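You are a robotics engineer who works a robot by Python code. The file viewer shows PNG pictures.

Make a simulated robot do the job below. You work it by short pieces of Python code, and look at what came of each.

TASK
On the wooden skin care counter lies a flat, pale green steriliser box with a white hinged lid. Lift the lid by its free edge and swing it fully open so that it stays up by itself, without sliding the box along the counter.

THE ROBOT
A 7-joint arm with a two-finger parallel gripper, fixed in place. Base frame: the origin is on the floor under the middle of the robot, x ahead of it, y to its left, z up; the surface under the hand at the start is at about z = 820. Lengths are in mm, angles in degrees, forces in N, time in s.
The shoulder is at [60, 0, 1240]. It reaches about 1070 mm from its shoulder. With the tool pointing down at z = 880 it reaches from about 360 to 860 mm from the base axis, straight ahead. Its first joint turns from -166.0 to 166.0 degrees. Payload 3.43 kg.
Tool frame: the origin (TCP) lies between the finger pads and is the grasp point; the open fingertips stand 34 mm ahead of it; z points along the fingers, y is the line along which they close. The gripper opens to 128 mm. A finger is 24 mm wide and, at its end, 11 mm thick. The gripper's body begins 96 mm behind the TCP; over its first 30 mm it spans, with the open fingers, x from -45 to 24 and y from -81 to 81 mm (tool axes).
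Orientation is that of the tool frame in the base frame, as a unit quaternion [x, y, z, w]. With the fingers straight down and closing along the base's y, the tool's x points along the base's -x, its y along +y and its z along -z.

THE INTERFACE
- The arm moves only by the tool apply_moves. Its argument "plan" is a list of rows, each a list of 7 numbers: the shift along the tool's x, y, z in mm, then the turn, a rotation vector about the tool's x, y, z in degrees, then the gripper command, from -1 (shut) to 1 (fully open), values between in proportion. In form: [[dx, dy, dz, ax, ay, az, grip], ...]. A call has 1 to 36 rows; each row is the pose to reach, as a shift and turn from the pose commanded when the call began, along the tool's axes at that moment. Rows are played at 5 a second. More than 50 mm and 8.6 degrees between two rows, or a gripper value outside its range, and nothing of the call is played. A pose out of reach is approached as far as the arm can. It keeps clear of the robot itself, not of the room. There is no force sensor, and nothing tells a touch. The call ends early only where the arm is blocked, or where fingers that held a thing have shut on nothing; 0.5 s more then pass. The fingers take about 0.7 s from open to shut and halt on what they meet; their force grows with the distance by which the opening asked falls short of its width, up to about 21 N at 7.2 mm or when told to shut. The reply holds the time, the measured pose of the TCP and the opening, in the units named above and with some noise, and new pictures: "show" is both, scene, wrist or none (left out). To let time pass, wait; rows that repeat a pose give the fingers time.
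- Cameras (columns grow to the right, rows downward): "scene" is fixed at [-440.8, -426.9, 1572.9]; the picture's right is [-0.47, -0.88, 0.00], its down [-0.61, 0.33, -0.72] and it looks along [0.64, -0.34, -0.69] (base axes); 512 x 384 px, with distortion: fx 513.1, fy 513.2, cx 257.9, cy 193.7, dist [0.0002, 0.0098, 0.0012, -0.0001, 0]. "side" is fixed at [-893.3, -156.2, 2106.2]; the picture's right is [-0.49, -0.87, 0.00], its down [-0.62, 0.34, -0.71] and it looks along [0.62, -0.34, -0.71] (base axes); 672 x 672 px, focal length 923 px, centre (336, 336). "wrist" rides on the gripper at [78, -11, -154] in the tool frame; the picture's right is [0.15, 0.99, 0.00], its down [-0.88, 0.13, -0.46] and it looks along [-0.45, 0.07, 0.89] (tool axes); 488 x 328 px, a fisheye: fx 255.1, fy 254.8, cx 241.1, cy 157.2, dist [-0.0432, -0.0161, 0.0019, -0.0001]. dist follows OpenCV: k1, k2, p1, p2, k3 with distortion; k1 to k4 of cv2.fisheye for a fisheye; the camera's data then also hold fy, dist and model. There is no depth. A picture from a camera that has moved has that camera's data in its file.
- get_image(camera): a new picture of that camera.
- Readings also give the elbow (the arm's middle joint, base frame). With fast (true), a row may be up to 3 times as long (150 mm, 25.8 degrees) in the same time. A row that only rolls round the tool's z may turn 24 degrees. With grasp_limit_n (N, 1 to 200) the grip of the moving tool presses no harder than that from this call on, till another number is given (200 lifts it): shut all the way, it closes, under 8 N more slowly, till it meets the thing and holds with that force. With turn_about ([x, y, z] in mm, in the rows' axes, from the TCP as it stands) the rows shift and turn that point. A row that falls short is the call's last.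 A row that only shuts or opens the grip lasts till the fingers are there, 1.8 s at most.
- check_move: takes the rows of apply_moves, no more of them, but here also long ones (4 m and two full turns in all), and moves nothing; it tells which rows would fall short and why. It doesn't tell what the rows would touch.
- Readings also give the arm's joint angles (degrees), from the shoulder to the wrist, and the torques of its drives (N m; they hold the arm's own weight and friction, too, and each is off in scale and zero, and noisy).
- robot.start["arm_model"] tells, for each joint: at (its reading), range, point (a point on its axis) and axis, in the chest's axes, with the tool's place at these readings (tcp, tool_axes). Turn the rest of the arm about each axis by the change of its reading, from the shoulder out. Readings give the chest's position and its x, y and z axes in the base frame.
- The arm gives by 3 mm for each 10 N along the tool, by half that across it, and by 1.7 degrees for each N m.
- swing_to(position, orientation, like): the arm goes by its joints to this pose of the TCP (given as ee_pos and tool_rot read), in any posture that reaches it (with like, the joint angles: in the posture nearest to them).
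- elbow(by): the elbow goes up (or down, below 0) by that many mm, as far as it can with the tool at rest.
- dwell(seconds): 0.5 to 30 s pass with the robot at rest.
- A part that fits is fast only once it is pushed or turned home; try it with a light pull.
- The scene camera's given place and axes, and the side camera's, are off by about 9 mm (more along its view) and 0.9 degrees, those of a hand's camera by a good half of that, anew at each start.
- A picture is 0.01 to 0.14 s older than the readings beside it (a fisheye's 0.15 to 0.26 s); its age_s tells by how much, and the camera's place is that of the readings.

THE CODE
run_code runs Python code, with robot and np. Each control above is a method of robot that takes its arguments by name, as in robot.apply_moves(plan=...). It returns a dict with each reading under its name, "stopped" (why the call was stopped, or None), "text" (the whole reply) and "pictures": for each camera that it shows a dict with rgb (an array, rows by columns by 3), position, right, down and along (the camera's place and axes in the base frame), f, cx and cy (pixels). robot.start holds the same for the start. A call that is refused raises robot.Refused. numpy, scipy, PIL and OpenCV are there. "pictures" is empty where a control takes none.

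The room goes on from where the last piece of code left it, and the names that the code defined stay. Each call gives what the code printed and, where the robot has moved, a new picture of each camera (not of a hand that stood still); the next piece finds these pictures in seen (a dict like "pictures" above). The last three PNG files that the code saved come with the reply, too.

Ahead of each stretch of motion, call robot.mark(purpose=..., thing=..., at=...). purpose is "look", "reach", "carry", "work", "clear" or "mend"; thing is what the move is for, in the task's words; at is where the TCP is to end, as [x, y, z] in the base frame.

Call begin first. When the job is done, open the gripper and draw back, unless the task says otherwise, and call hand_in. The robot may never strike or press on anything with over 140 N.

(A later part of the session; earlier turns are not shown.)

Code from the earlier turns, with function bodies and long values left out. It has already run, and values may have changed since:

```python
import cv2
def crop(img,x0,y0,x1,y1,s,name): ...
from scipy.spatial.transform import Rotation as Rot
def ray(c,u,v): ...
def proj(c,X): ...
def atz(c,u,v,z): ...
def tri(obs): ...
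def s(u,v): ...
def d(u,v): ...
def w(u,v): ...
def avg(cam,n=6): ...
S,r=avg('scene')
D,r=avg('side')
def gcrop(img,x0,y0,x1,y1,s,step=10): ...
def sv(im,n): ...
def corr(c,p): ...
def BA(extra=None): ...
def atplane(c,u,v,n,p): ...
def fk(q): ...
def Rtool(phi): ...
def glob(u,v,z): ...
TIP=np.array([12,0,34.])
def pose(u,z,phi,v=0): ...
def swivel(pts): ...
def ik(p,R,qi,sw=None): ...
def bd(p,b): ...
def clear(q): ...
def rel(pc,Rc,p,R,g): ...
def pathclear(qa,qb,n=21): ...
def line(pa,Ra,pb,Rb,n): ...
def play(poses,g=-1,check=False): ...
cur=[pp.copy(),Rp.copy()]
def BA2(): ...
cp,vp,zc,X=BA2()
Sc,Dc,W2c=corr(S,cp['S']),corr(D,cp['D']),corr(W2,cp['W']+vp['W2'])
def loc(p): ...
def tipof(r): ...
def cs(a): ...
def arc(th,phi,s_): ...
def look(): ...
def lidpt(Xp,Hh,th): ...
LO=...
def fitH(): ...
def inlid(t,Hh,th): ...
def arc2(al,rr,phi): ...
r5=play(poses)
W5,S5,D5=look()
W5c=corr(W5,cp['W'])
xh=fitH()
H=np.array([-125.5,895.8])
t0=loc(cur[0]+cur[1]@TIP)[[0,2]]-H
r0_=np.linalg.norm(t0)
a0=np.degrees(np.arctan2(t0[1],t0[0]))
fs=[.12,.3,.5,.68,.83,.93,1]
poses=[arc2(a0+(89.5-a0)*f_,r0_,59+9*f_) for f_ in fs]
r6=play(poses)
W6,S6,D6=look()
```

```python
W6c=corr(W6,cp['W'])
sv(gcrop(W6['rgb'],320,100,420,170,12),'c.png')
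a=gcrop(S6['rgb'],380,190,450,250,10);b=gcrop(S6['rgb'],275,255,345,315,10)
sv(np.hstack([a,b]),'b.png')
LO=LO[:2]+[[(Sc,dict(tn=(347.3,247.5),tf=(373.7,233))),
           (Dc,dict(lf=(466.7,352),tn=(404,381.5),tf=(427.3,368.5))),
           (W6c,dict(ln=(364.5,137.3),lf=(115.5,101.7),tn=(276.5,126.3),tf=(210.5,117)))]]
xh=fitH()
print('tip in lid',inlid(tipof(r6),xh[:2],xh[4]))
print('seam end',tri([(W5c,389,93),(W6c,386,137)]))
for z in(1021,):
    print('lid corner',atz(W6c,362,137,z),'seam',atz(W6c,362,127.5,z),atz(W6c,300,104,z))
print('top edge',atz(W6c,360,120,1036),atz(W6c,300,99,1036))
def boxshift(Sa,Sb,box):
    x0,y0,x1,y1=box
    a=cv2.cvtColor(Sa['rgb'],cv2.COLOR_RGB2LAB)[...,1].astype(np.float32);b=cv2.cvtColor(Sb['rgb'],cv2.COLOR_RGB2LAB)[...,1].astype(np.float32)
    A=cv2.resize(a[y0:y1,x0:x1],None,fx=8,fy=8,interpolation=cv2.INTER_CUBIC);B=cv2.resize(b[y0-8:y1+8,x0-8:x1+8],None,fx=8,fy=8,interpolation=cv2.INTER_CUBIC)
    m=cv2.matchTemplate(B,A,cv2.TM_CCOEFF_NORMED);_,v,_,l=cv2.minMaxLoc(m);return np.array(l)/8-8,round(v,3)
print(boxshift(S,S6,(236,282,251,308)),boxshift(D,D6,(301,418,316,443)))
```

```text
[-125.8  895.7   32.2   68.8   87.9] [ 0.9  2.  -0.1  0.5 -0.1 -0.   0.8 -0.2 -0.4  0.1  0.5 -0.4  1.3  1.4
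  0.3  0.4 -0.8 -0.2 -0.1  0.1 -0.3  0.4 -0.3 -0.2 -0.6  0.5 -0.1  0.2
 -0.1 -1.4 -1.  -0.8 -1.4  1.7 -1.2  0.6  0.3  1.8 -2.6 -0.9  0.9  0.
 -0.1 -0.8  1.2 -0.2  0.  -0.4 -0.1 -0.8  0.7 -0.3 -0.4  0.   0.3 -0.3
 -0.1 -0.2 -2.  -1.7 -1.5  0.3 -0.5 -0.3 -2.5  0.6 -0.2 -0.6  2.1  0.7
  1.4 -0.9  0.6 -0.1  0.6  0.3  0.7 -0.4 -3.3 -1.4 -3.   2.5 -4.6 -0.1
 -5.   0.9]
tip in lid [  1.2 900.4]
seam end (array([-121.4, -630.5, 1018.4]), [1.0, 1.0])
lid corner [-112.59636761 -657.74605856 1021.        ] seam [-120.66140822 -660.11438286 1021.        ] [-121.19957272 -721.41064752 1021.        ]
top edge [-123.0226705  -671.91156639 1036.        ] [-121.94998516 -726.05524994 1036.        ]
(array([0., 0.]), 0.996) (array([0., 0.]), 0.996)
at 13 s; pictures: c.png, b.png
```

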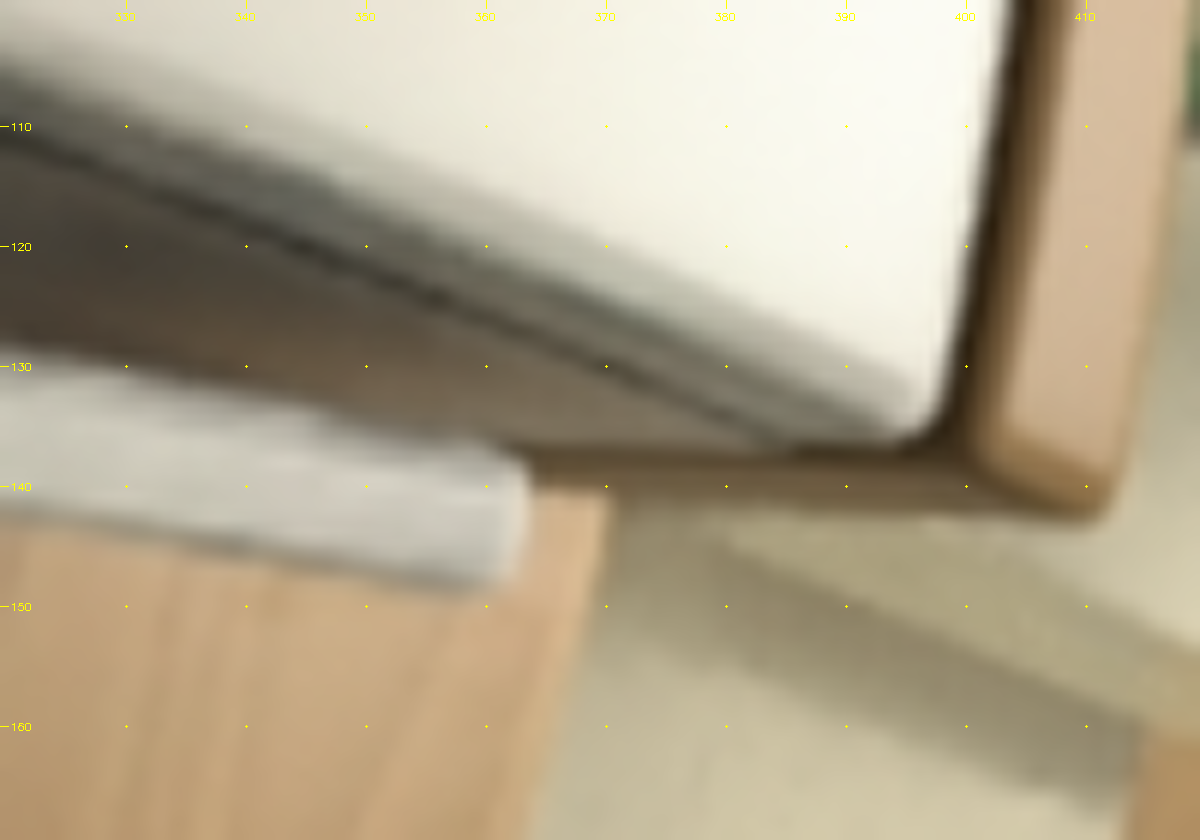

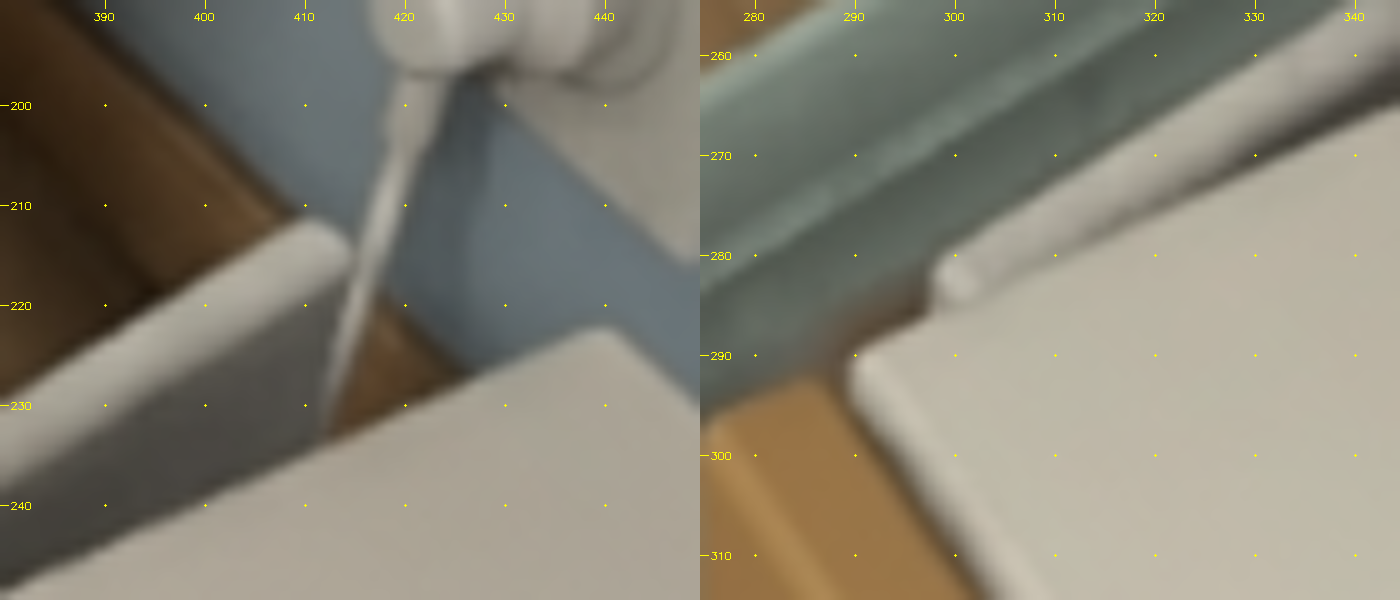

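```python
poses=[arc2(a_,r0_-.3,68+(a_-89.5)*.5) for a_ in(90.4,91.4,92.3,93.0)]
robot.mark(purpose='work',thing='steriliser lid',at=poses[-1][0].round(1).tolist())
r7=play(poses);print(tipof(r7),loc(cur[0]+cur[1]@TIP))
W7,S7,D7=look()
sv(gcrop(W7['rgb'],320,100,420,170,12),'a.png')
print(boxshift(S,S7,(236,282,251,308)),boxshift(D,D7,(301,418,316,443)))
```

```text
time: 13.5
ee_pos: [-71.4, -761.8, 1050.9]
tool_rot: [-0.07, 0.981, -0.012, -0.178]
finger_gap: 0.0
joint angles: [72.8, 74.4, 48.5, 59.5, 110.7, 101.4, 48.5]
joint torques: [1.12, 33.94, -6.21, 5.73, 0.1, -1.08, -0.1]
elbow: [158.1, -418.6, 1148.6]
joints allow a turn about the tool's z of: [120.0, -230.0]
chest position: [59.3, 0.7, 1240.2]
chest axes: [[1.0, 0.0, 0.0001], [0.0, 1.0, -0.0001], [-0.0001, 0.0001, 1.0]] 
stopped None cmd [ -73.2 -762.6 1050.2]
[-1.3030e+02  7.0000e-01  1.0233e+03] [-132.1    0.  1022.4]
(array([0., 0.]), 0.997) (array([0., 0.]), 0.996)
at 13 s; pictures: scene, wrist, side, c.png, b.png, a.png
```

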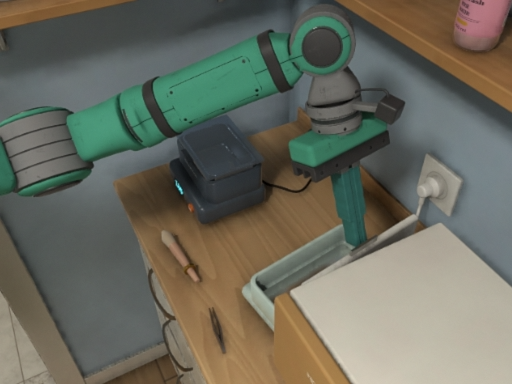

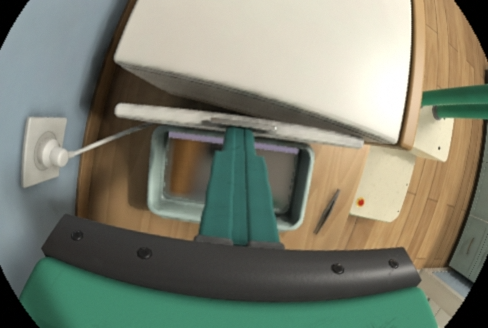

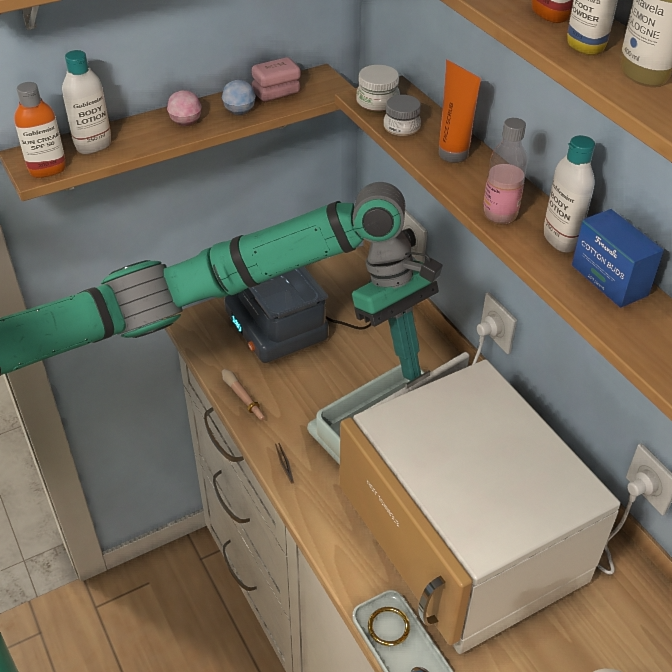

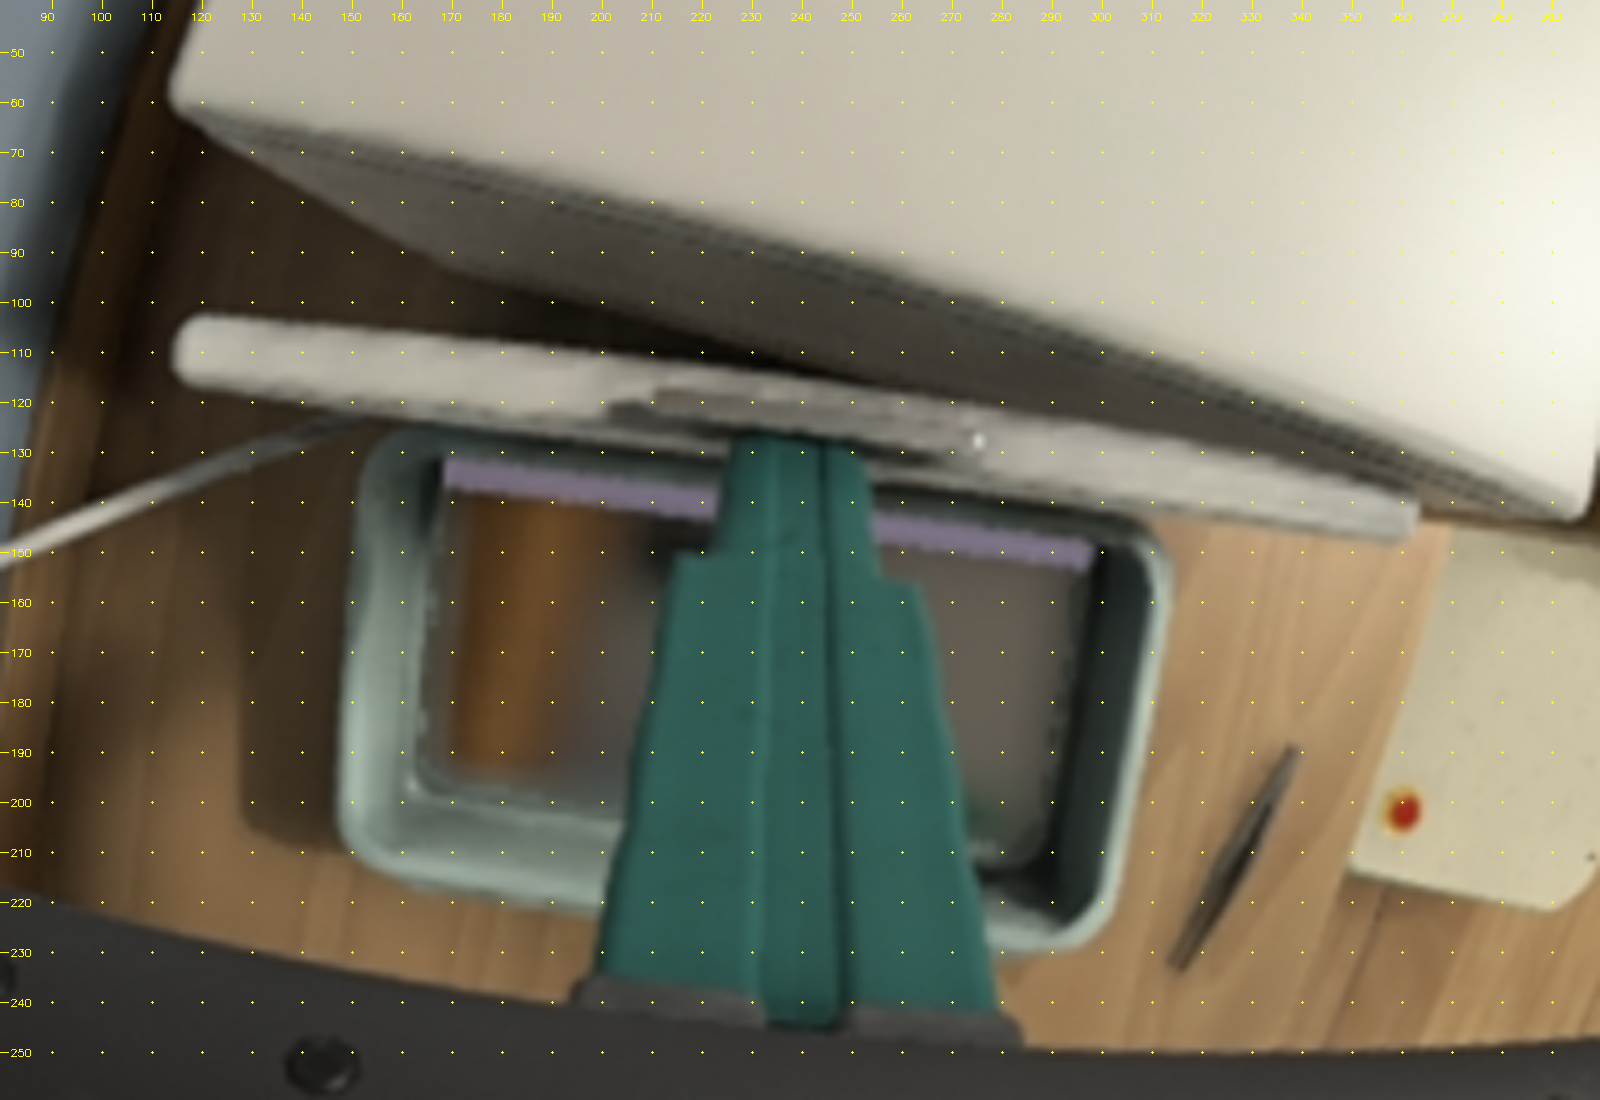

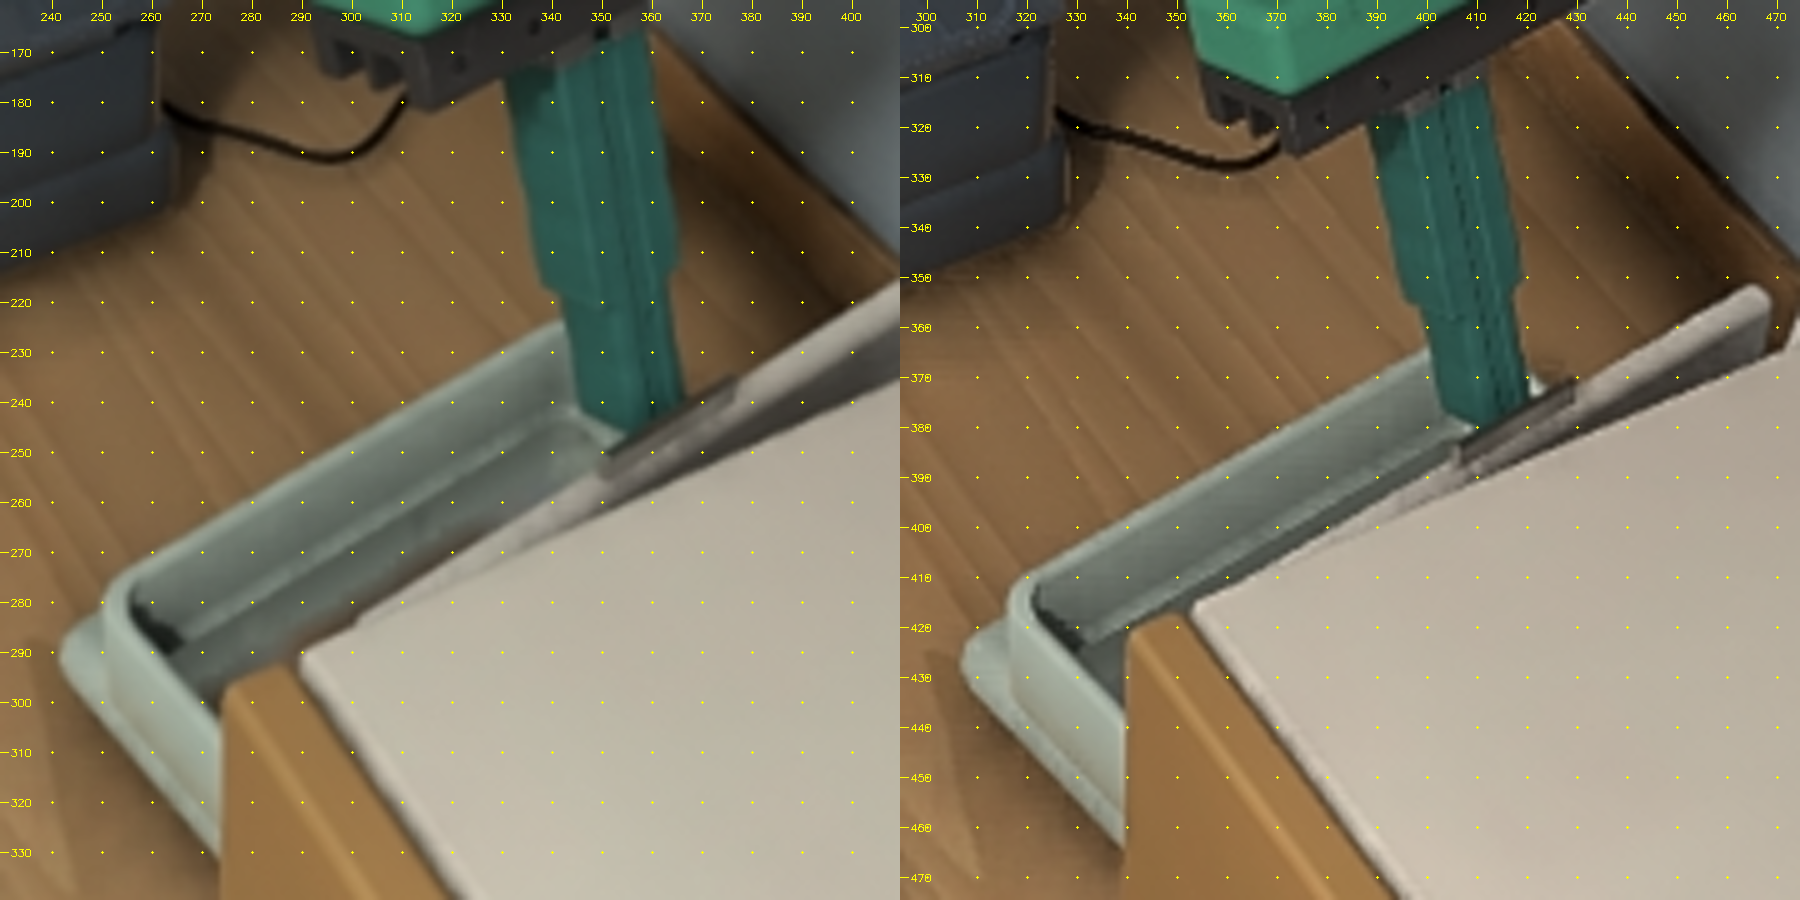

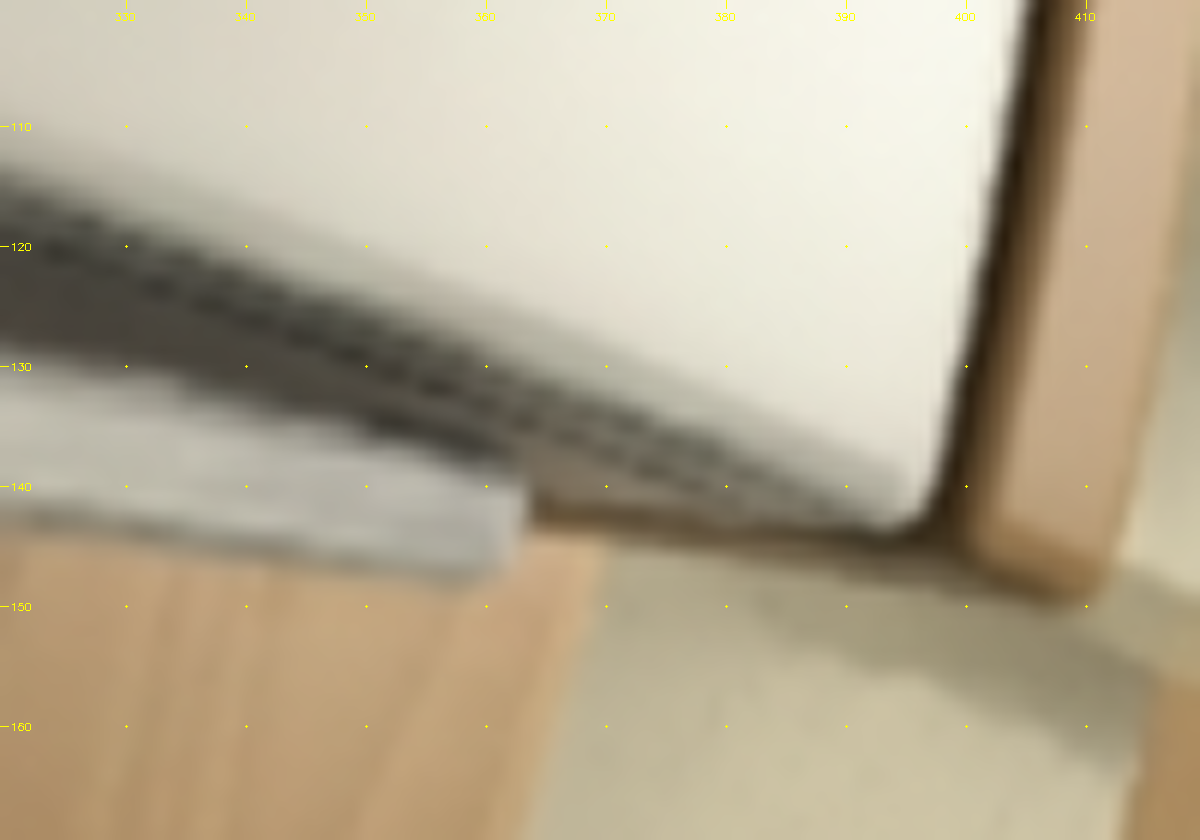

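```python
poses=[arc2(a_,r0_-.3,69.75) for a_ in(93.6,94.15)]
robot.mark(purpose='work',thing='steriliser lid',at=poses[-1][0].round(1).tolist())
r8=play(poses);print(tipof(r8),loc(cur[0]+cur[1]@TIP))
W8,S8,D8=look()
sv(np.vstack([gcrop(W7['rgb'],320,115,420,160,12),gcrop(W8['rgb'],320,115,420,160,12)]),'a.png')
def sh(Sa,Sb,box):
    x0,y0,x1,y1=box
    a=cv2.cvtColor(Sa['rgb'],cv2.COLOR_RGB2GRAY).astype(np.float32);b=cv2.cvtColor(Sb['rgb'],cv2.COLOR_RGB2GRAY).astype(np.float32)
    A=cv2.resize(a[y0-8:y1+8,x0-8:x1+8],None,fx=16,fy=16,interpolation=cv2.INTER_CUBIC)[128:-128,128:-128];B=cv2.resize(b[y0-8:y1+8,x0-8:x1+8],None,fx=16,fy=16,interpolation=cv2.INTER_CUBIC)
    m=cv2.matchTemplate(B,A,cv2.TM_CCOEFF_NORMED);_,v,_,l=cv2.minMaxLoc(m);return (np.array(l)/16-8).tolist(),round(v,3)
for nm,(a,b,c_,d_) in {'6-7':(S6,S7,D6,D7),'7-8':(S7,S8,D7,D8)}.items():
    print(nm,'box',sh(a,b,(238,268,270,310)),sh(c_,d_,(303,403,336,445)),'lid far corner',sh(a,b,(404,209,415,220)),sh(c_,d_,(456,347,469,359)))
```

```text
time: 14.0
ee_pos: [-72.9, -761.6, 1050.9]
tool_rot: [-0.074, 0.982, -0.012, -0.175]
finger_gap: 0.0
joint angles: [73.1, 74.7, 48.7, 59.2, 110.9, 101.5, 48.0]
joint torques: [5.0, 32.64, -4.65, 7.13, -0.83, -1.29, -0.15]
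elbow: [156.1, -417.8, 1151.5]
joints allow a turn about the tool's z of: [120.0, -230.0]
chest position: [59.5, 0.6, 1240.1]
chest axes: [[1.0, 0.0, 0.0], [0.0, 1.0, 0.0], [0.0, 0.0, 1.0]] 
stopped None cmd [ -75.8 -762.9 1050. ]
[-1.3160e+02  1.0000e+00  1.0231e+03] [-134.7    0.  1022.3]
6-7 box ([0.0, 0.0], 1.0) ([0.0, 0.0], 1.0) lid far corner ([2.0, 2.4375], 0.963) ([2.1875, 2.0], 0.995)
7-8 box ([-0.125, -0.9375], 0.997) ([-0.125, -0.75], 0.993) lid far corner ([0.9375, 0.875], 0.997) ([0.625, 0.6875], 0.993)
at 14 s; pictures: scene, wrist, side, c.png, b.png, a.png
```

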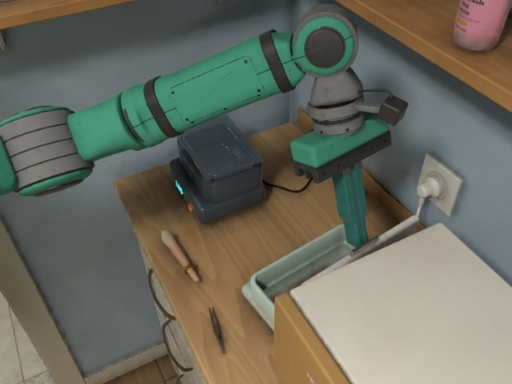

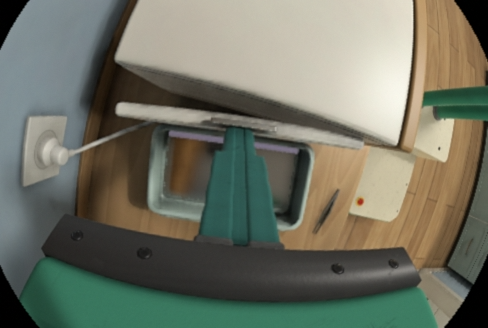

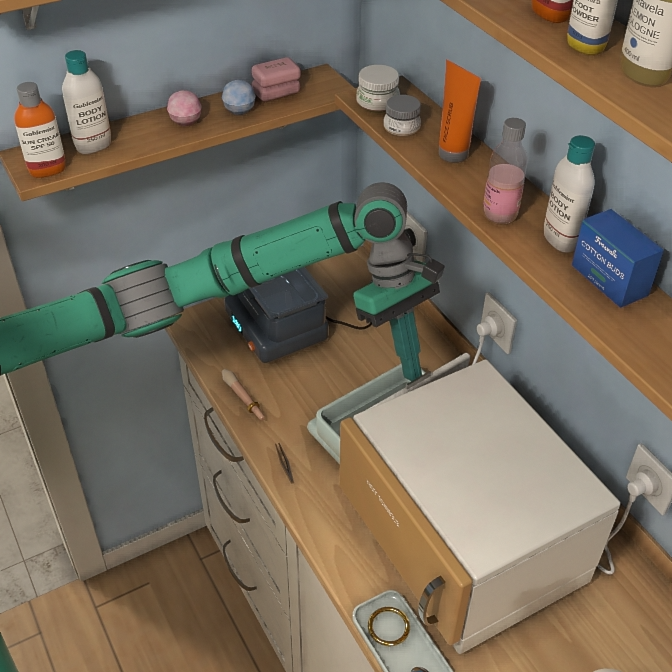

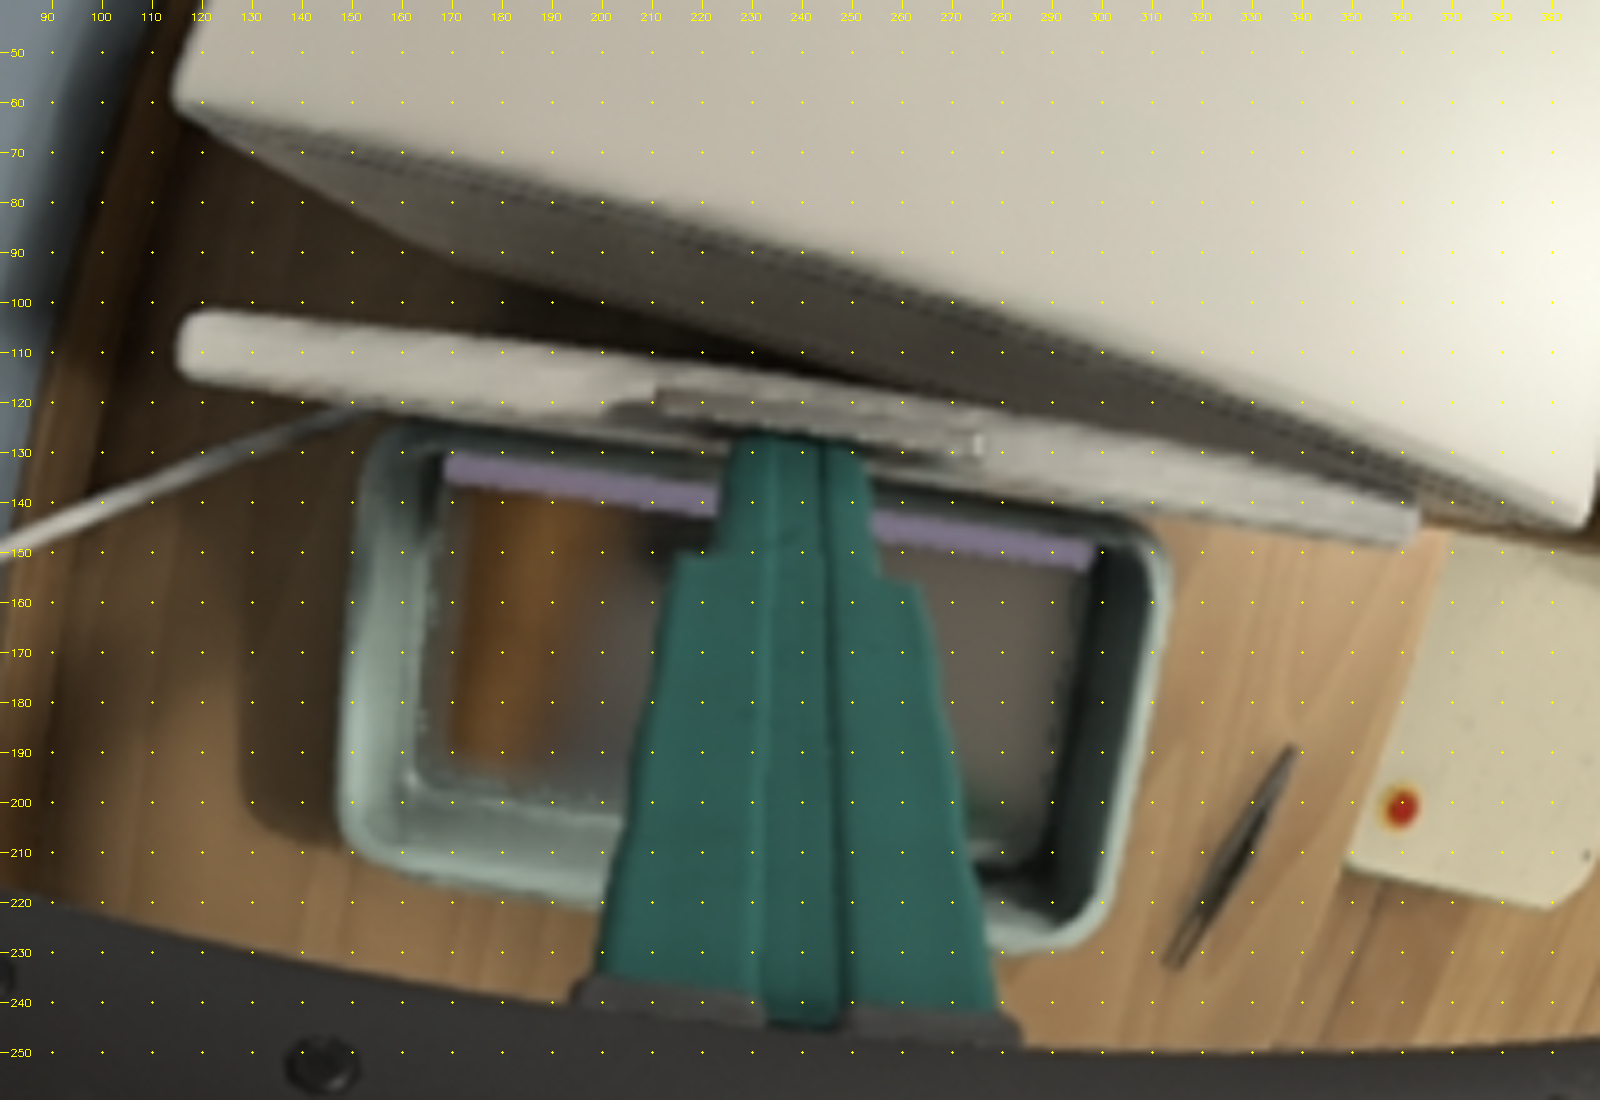

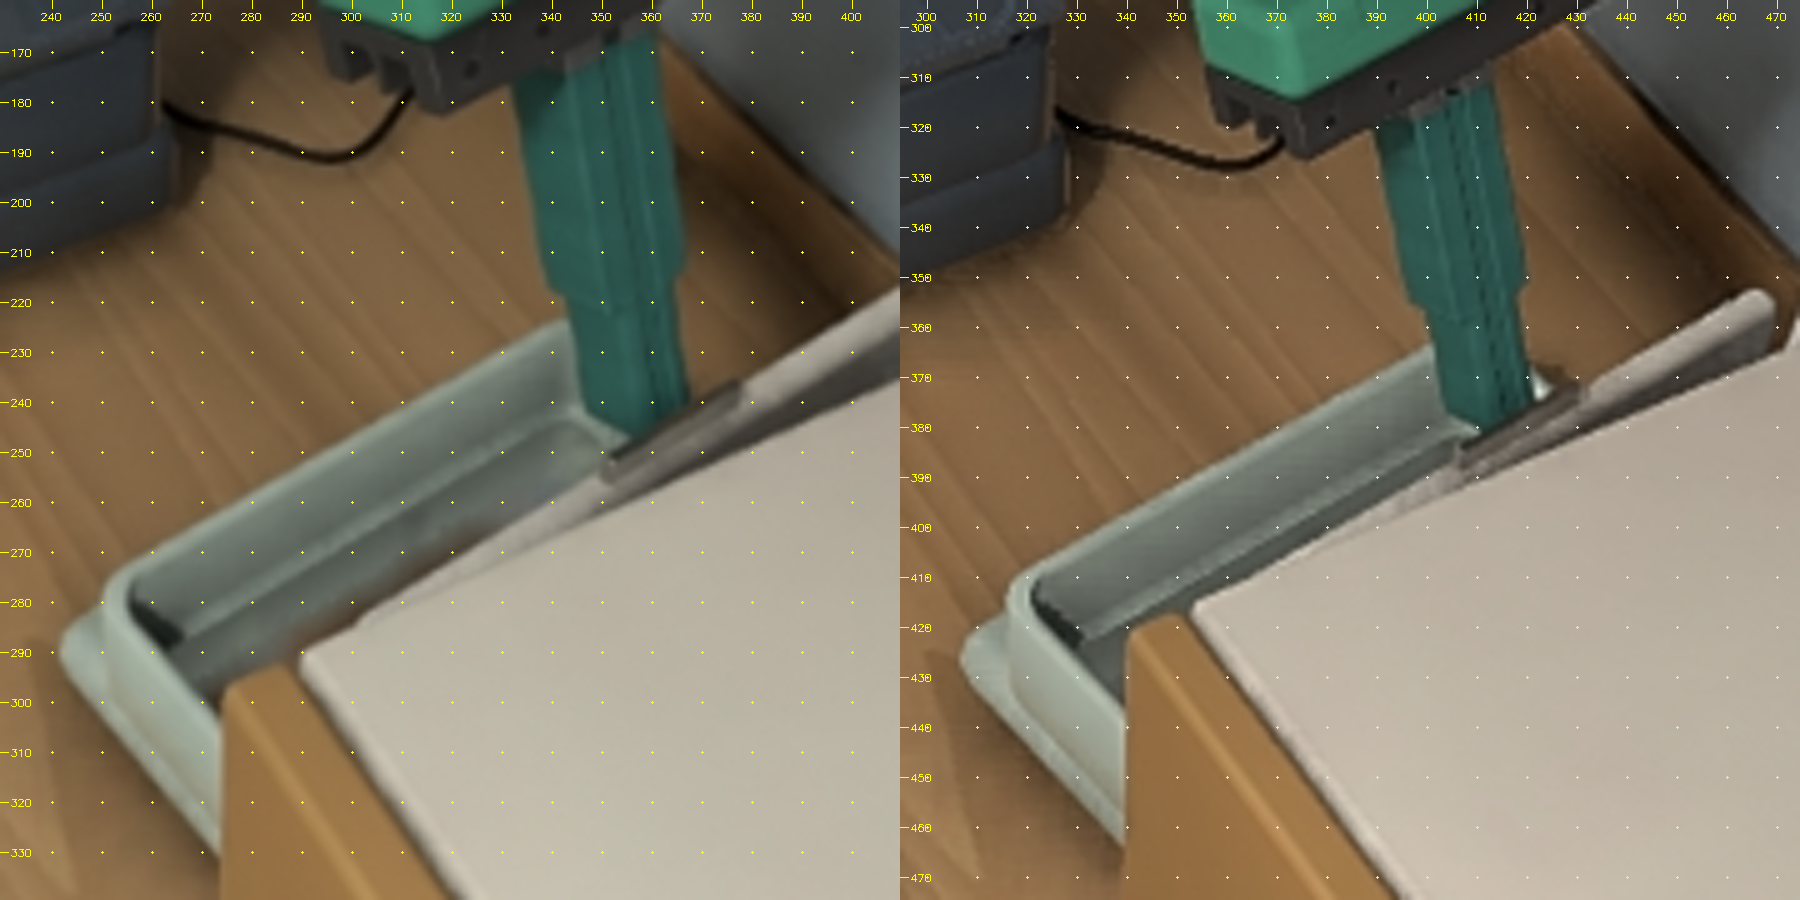

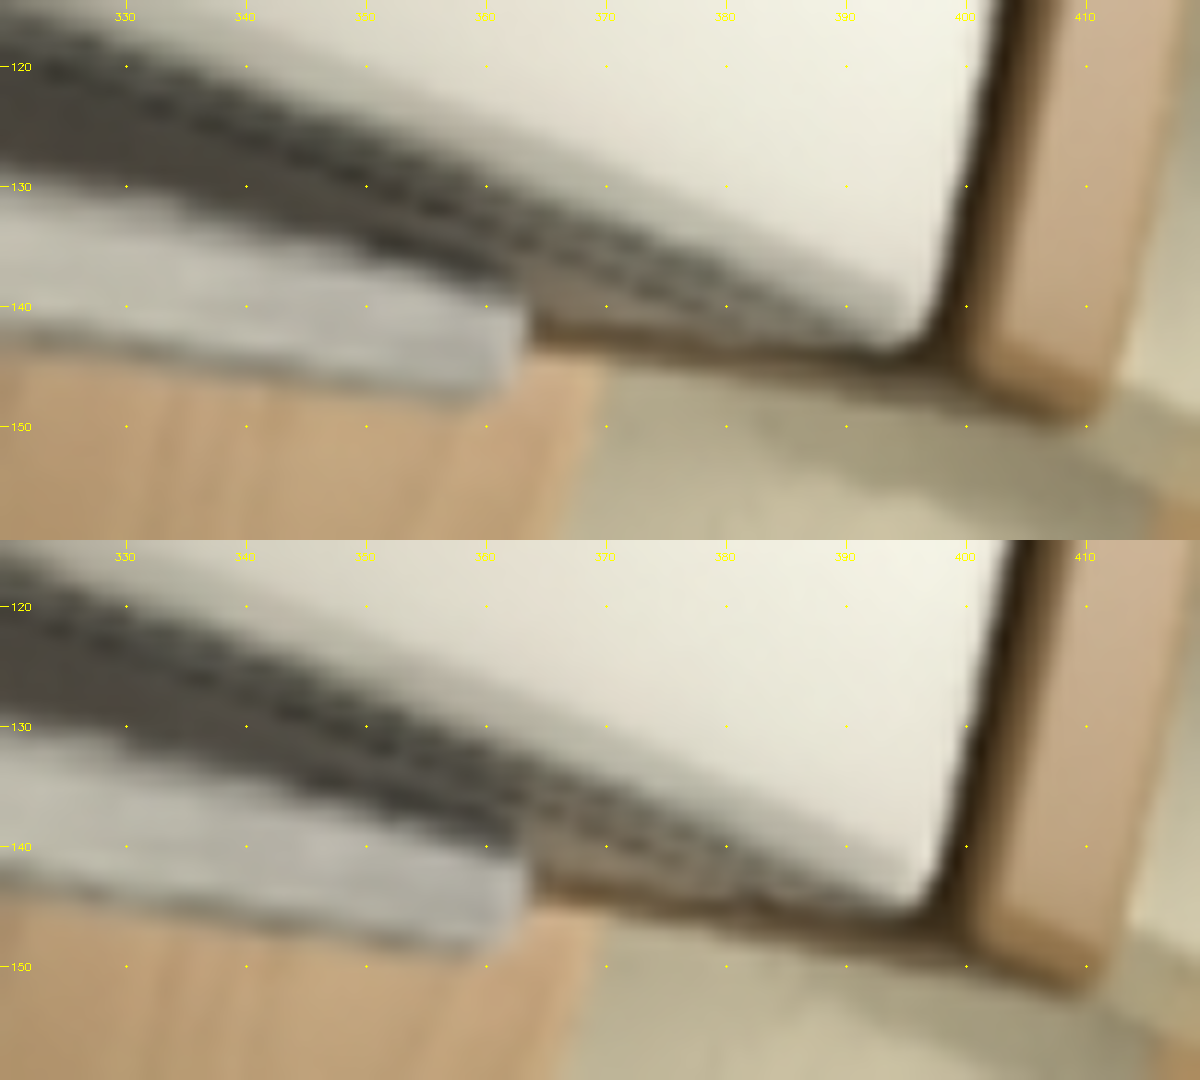

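```python
way=[(-130,1023,0),(-119,1027,1),(-104,1038,5),(-89,1054,11),(-77,1070,17),(-70,1080,20),(-68,1083,21)]
poses=[pose(u,z,69.75,v) for u,z,v in way]
q=np.array(r8['joint angles']);cl=[]
for p,R in poses:q,er=ik(p,R,q);cl.append(clear(q))
mn={k:min(c[k] for c in cl) for k in cl[0]};print(mn)
assert min(mn.values())>40
robot.mark(purpose='clear',thing='steriliser lid',at=poses[-1][0].round(1).tolist())
r9=play(poses,[-1,-1,-.5,0,.5,1,1])
W9,S9,D9=look()
for nm,(a,b,c_,d_) in {'7-9':(S7,S9,D7,D9),'8-9':(S8,S9,D8,D9)}.items():
    print(nm,'box',sh(a,b,(238,268,270,310)),sh(c_,d_,(303,403,336,445)),'lid far corner',sh(a,b,(404,209,415,220)),sh(c_,d_,(456,347,469,359)))
```

```text
{'shelfx': 85, 'bottles': 123, 'shelfy': 54, 'cleaner': 228, 'warmer': 122, 'counter': 276}
time: 15.7
ee_pos: [-13.6, -733.0, 1108.2]
tool_rot: [-0.075, 0.981, -0.015, -0.178]
finger_gap: 127.8
joint angles: [62.2, 80.8, 57.4, 67.8, 97.1, 101.4, 44.1]
joint torques: [0.45, 33.92, -8.82, 4.26, -0.32, -0.38, -0.12]
elbow: [229.0, -396.3, 1191.5]
joints allow a turn about the tool's z of: [120.0, -220.0]
chest position: [59.2, 0.5, 1240.2]
chest axes: [[1.0, 0.0, 0.0001], [0.0, 1.0, 0.0001], [-0.0001, -0.0001, 1.0]] 
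stopped None cmd [ -12.9 -732.3 1110.7]
7-9 box ([-0.1875, -1.5625], 0.995) ([-0.25, -1.375], 0.988) lid far corner ([0.625, 0.5625], 0.988) ([0.1875, 0.4375], 0.985)
8-9 box ([-0.0625, -0.625], 0.997) ([-0.125, -0.625], 0.993) lid far corner ([-0.375, -0.25], 0.985) ([-0.4375, -0.1875], 0.991)
at 16 s; pictures: scene, wrist, side, c.png, b.png
```

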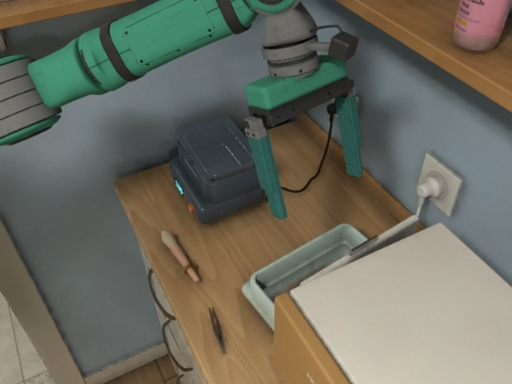

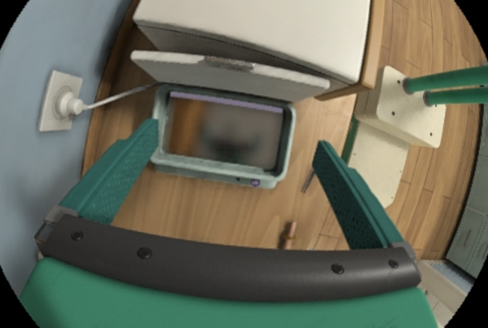

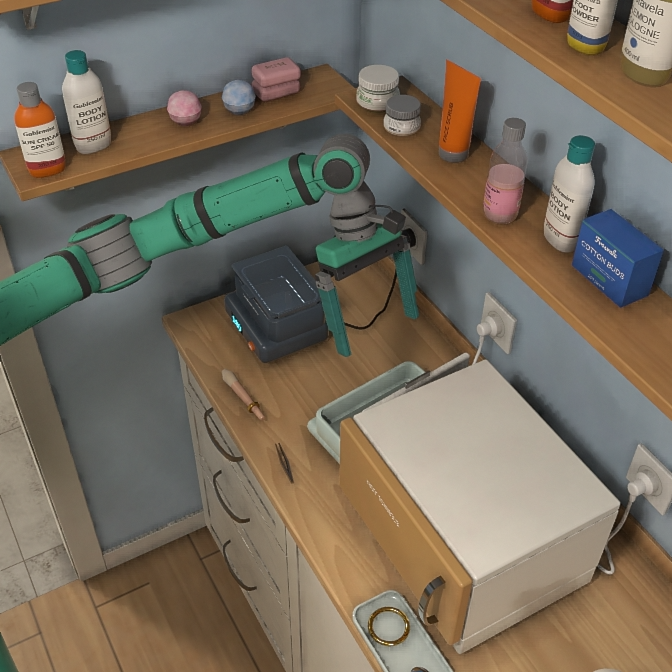

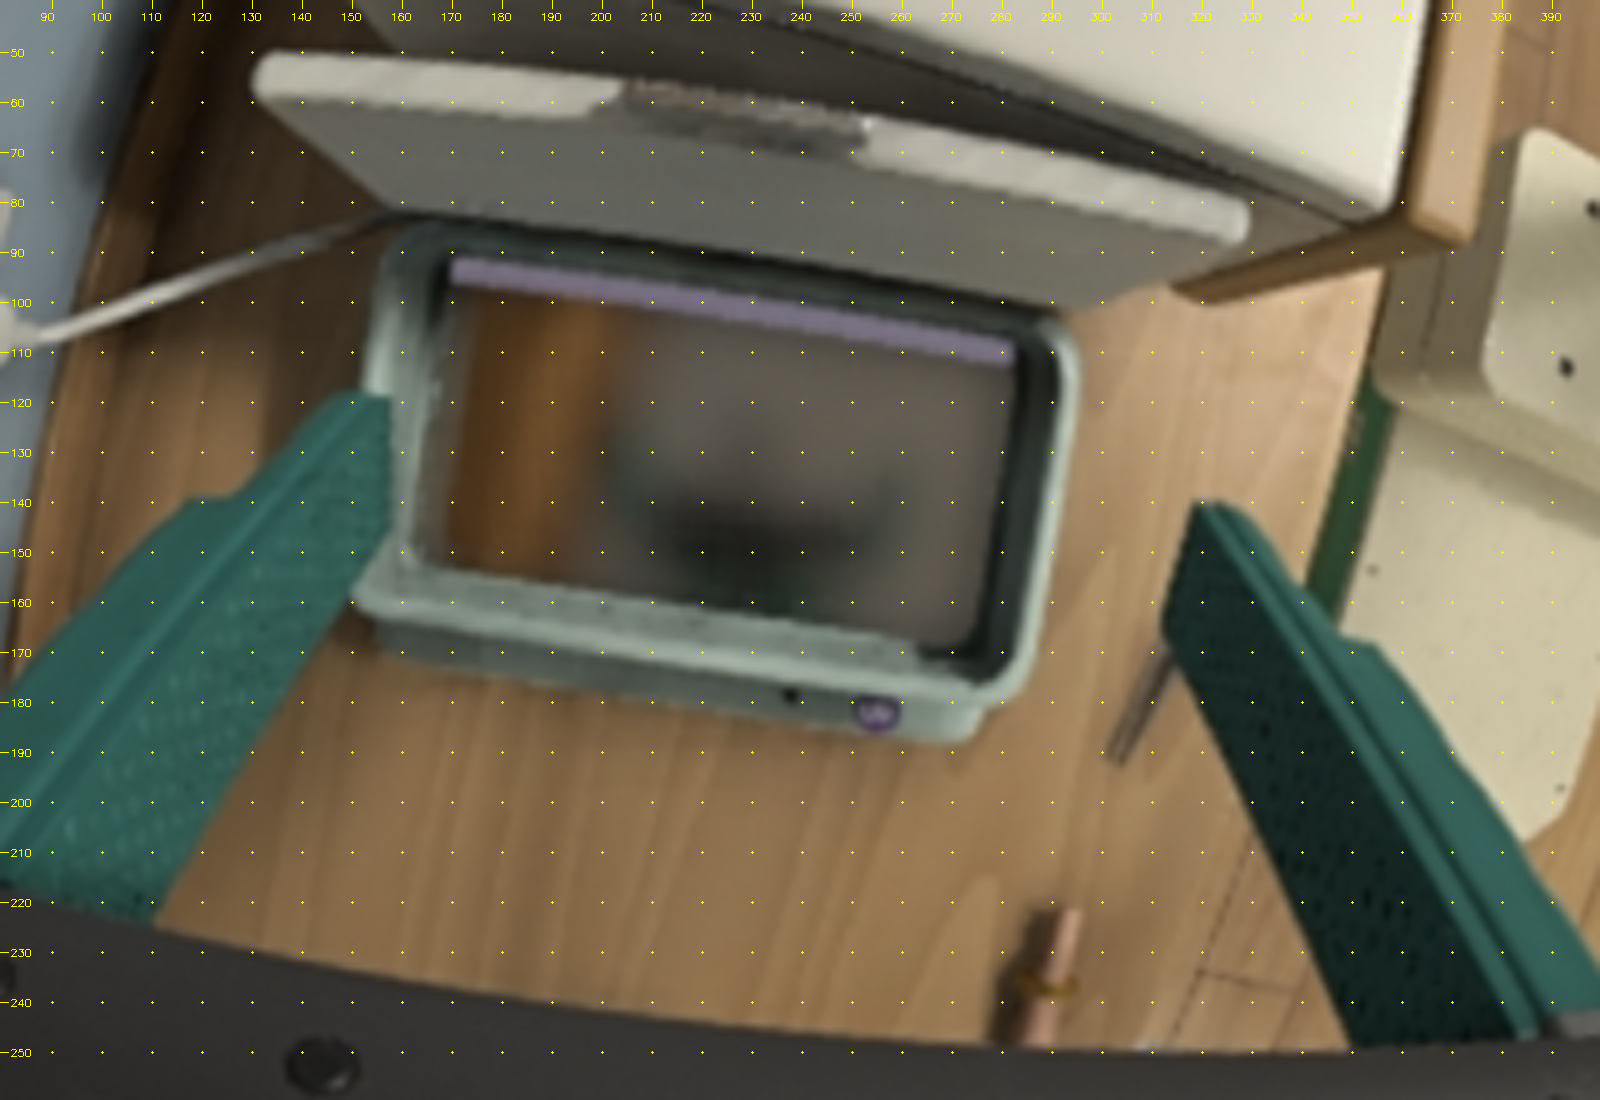

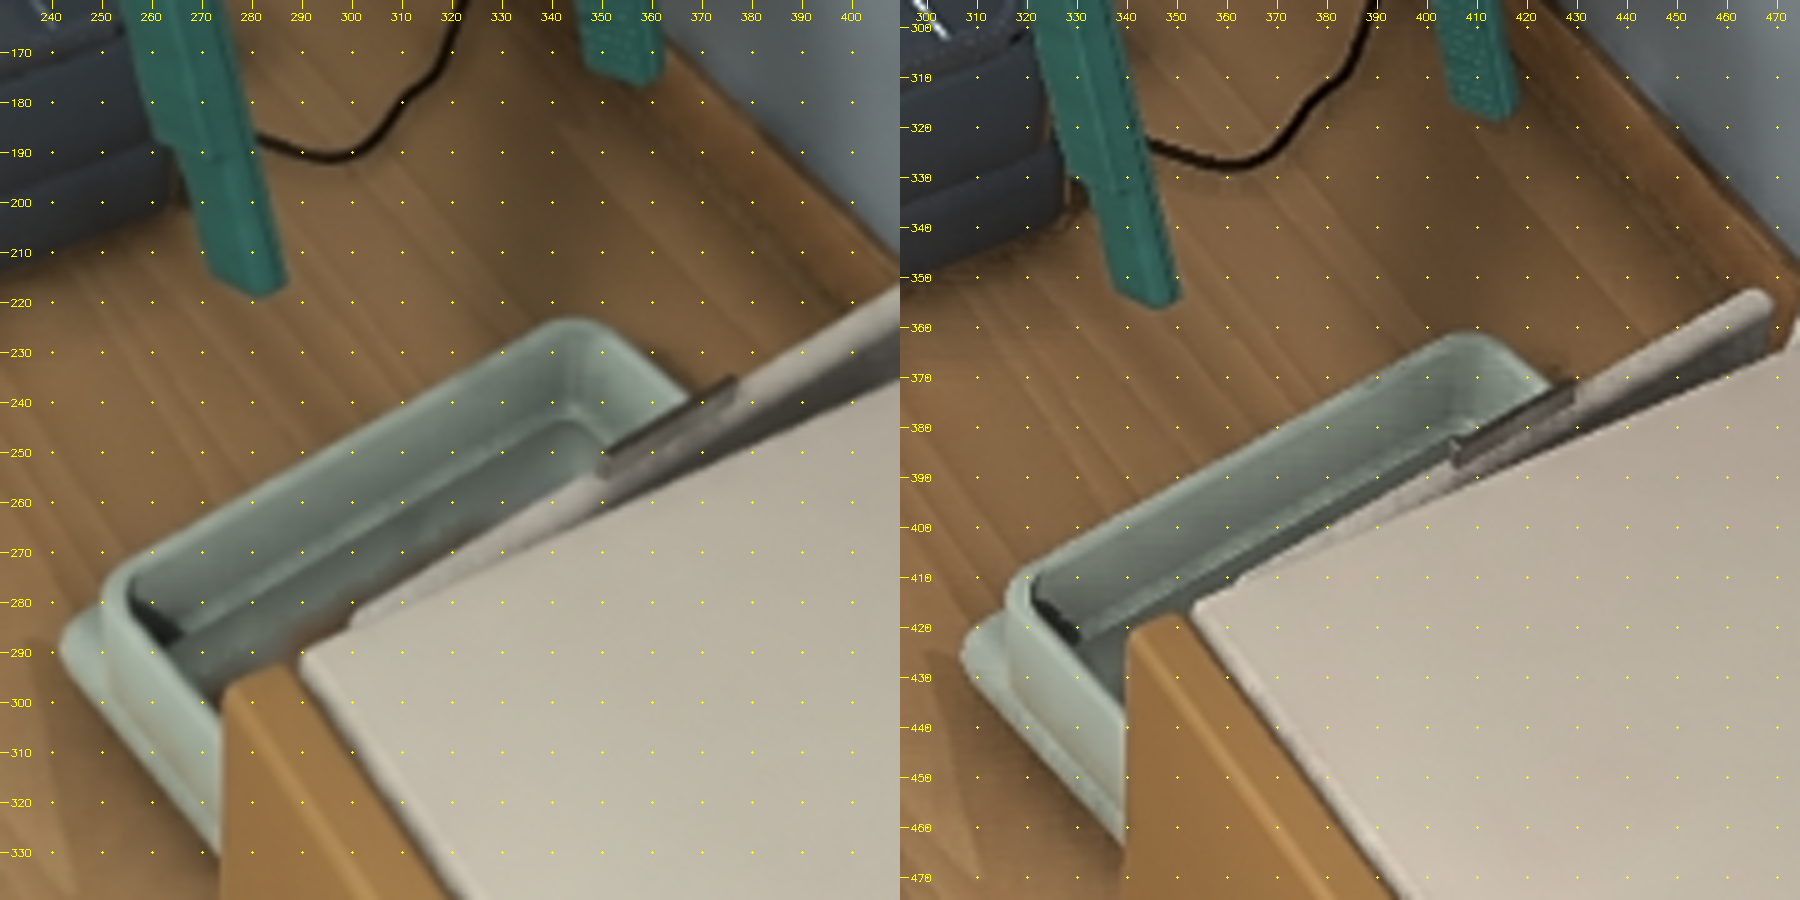

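```python
robot.dwell(seconds=3)
W10,_=avg('wrist');S10,_=avg('scene');D10,_=avg('side')
print('box',sh(S9,S10,(238,268,270,310)),'lid',sh(S9,S10,(404,209,415,220)),sh(D9,D10,(456,347,469,359)))
Wc10=corr(W10,cp['W'])
C0=glob(-55,0,0)
def boxpt(p,x):return Rot.from_euler('z',x[2],degrees=True).apply(p-C0)+C0+[x[0],x[1],0]
for n,uv in(('btn',(255,182)),('led',(237.7,178.5)),('tw2',(302.5,192.5)),('g1',(277.5,215))):print(n,(atz(Wc10,*uv,X[n][2])-X[n]).round(1))
# inner face of the lid: top and bottom edges
for uv,z in(((133,60),1019),((159,81),898),((327,88.5),1019),((295,102.5),898)):print(uv,loc(atz(Wc10,*uv,z)))
print('far rim',sh(S7,S10,(322,221,340,238)),'near rim',sh(S7,S10,(238,268,270,310)))
sv(gcrop(W10['rgb'],120,30,380,200,6),'c.png')
df=np.clip(np.abs(D10['rgb'].astype(int)-D['rgb'].astype(int))*4,0,255).astype(np.uint8);sv(df,'b.png')
```

```text
box ([0.0, 0.0], 1.0) lid ([0.0, 0.0], 1.0) ([0.0, 0.0], 1.0)
btn [6.6 2.3 0. ]
led [4.5 1.7 0. ]
tw2 [2.2 5.9 0. ]
g1 [4.1 4.1 0. ]
(133, 60) [-127.7 -101.6 1019. ]
(159, 81) [-124.2 -103.5  898. ]
(327, 88.5) [-123.8  112.8 1019. ]
(295, 102.5) [-118.2  108.6  898. ]
far rim ([0.375, -0.125], 0.922) near rim ([-0.1875, -1.5625], 0.995)
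at 19 s; pictures: scene, wrist, side, c.png, b.png
```

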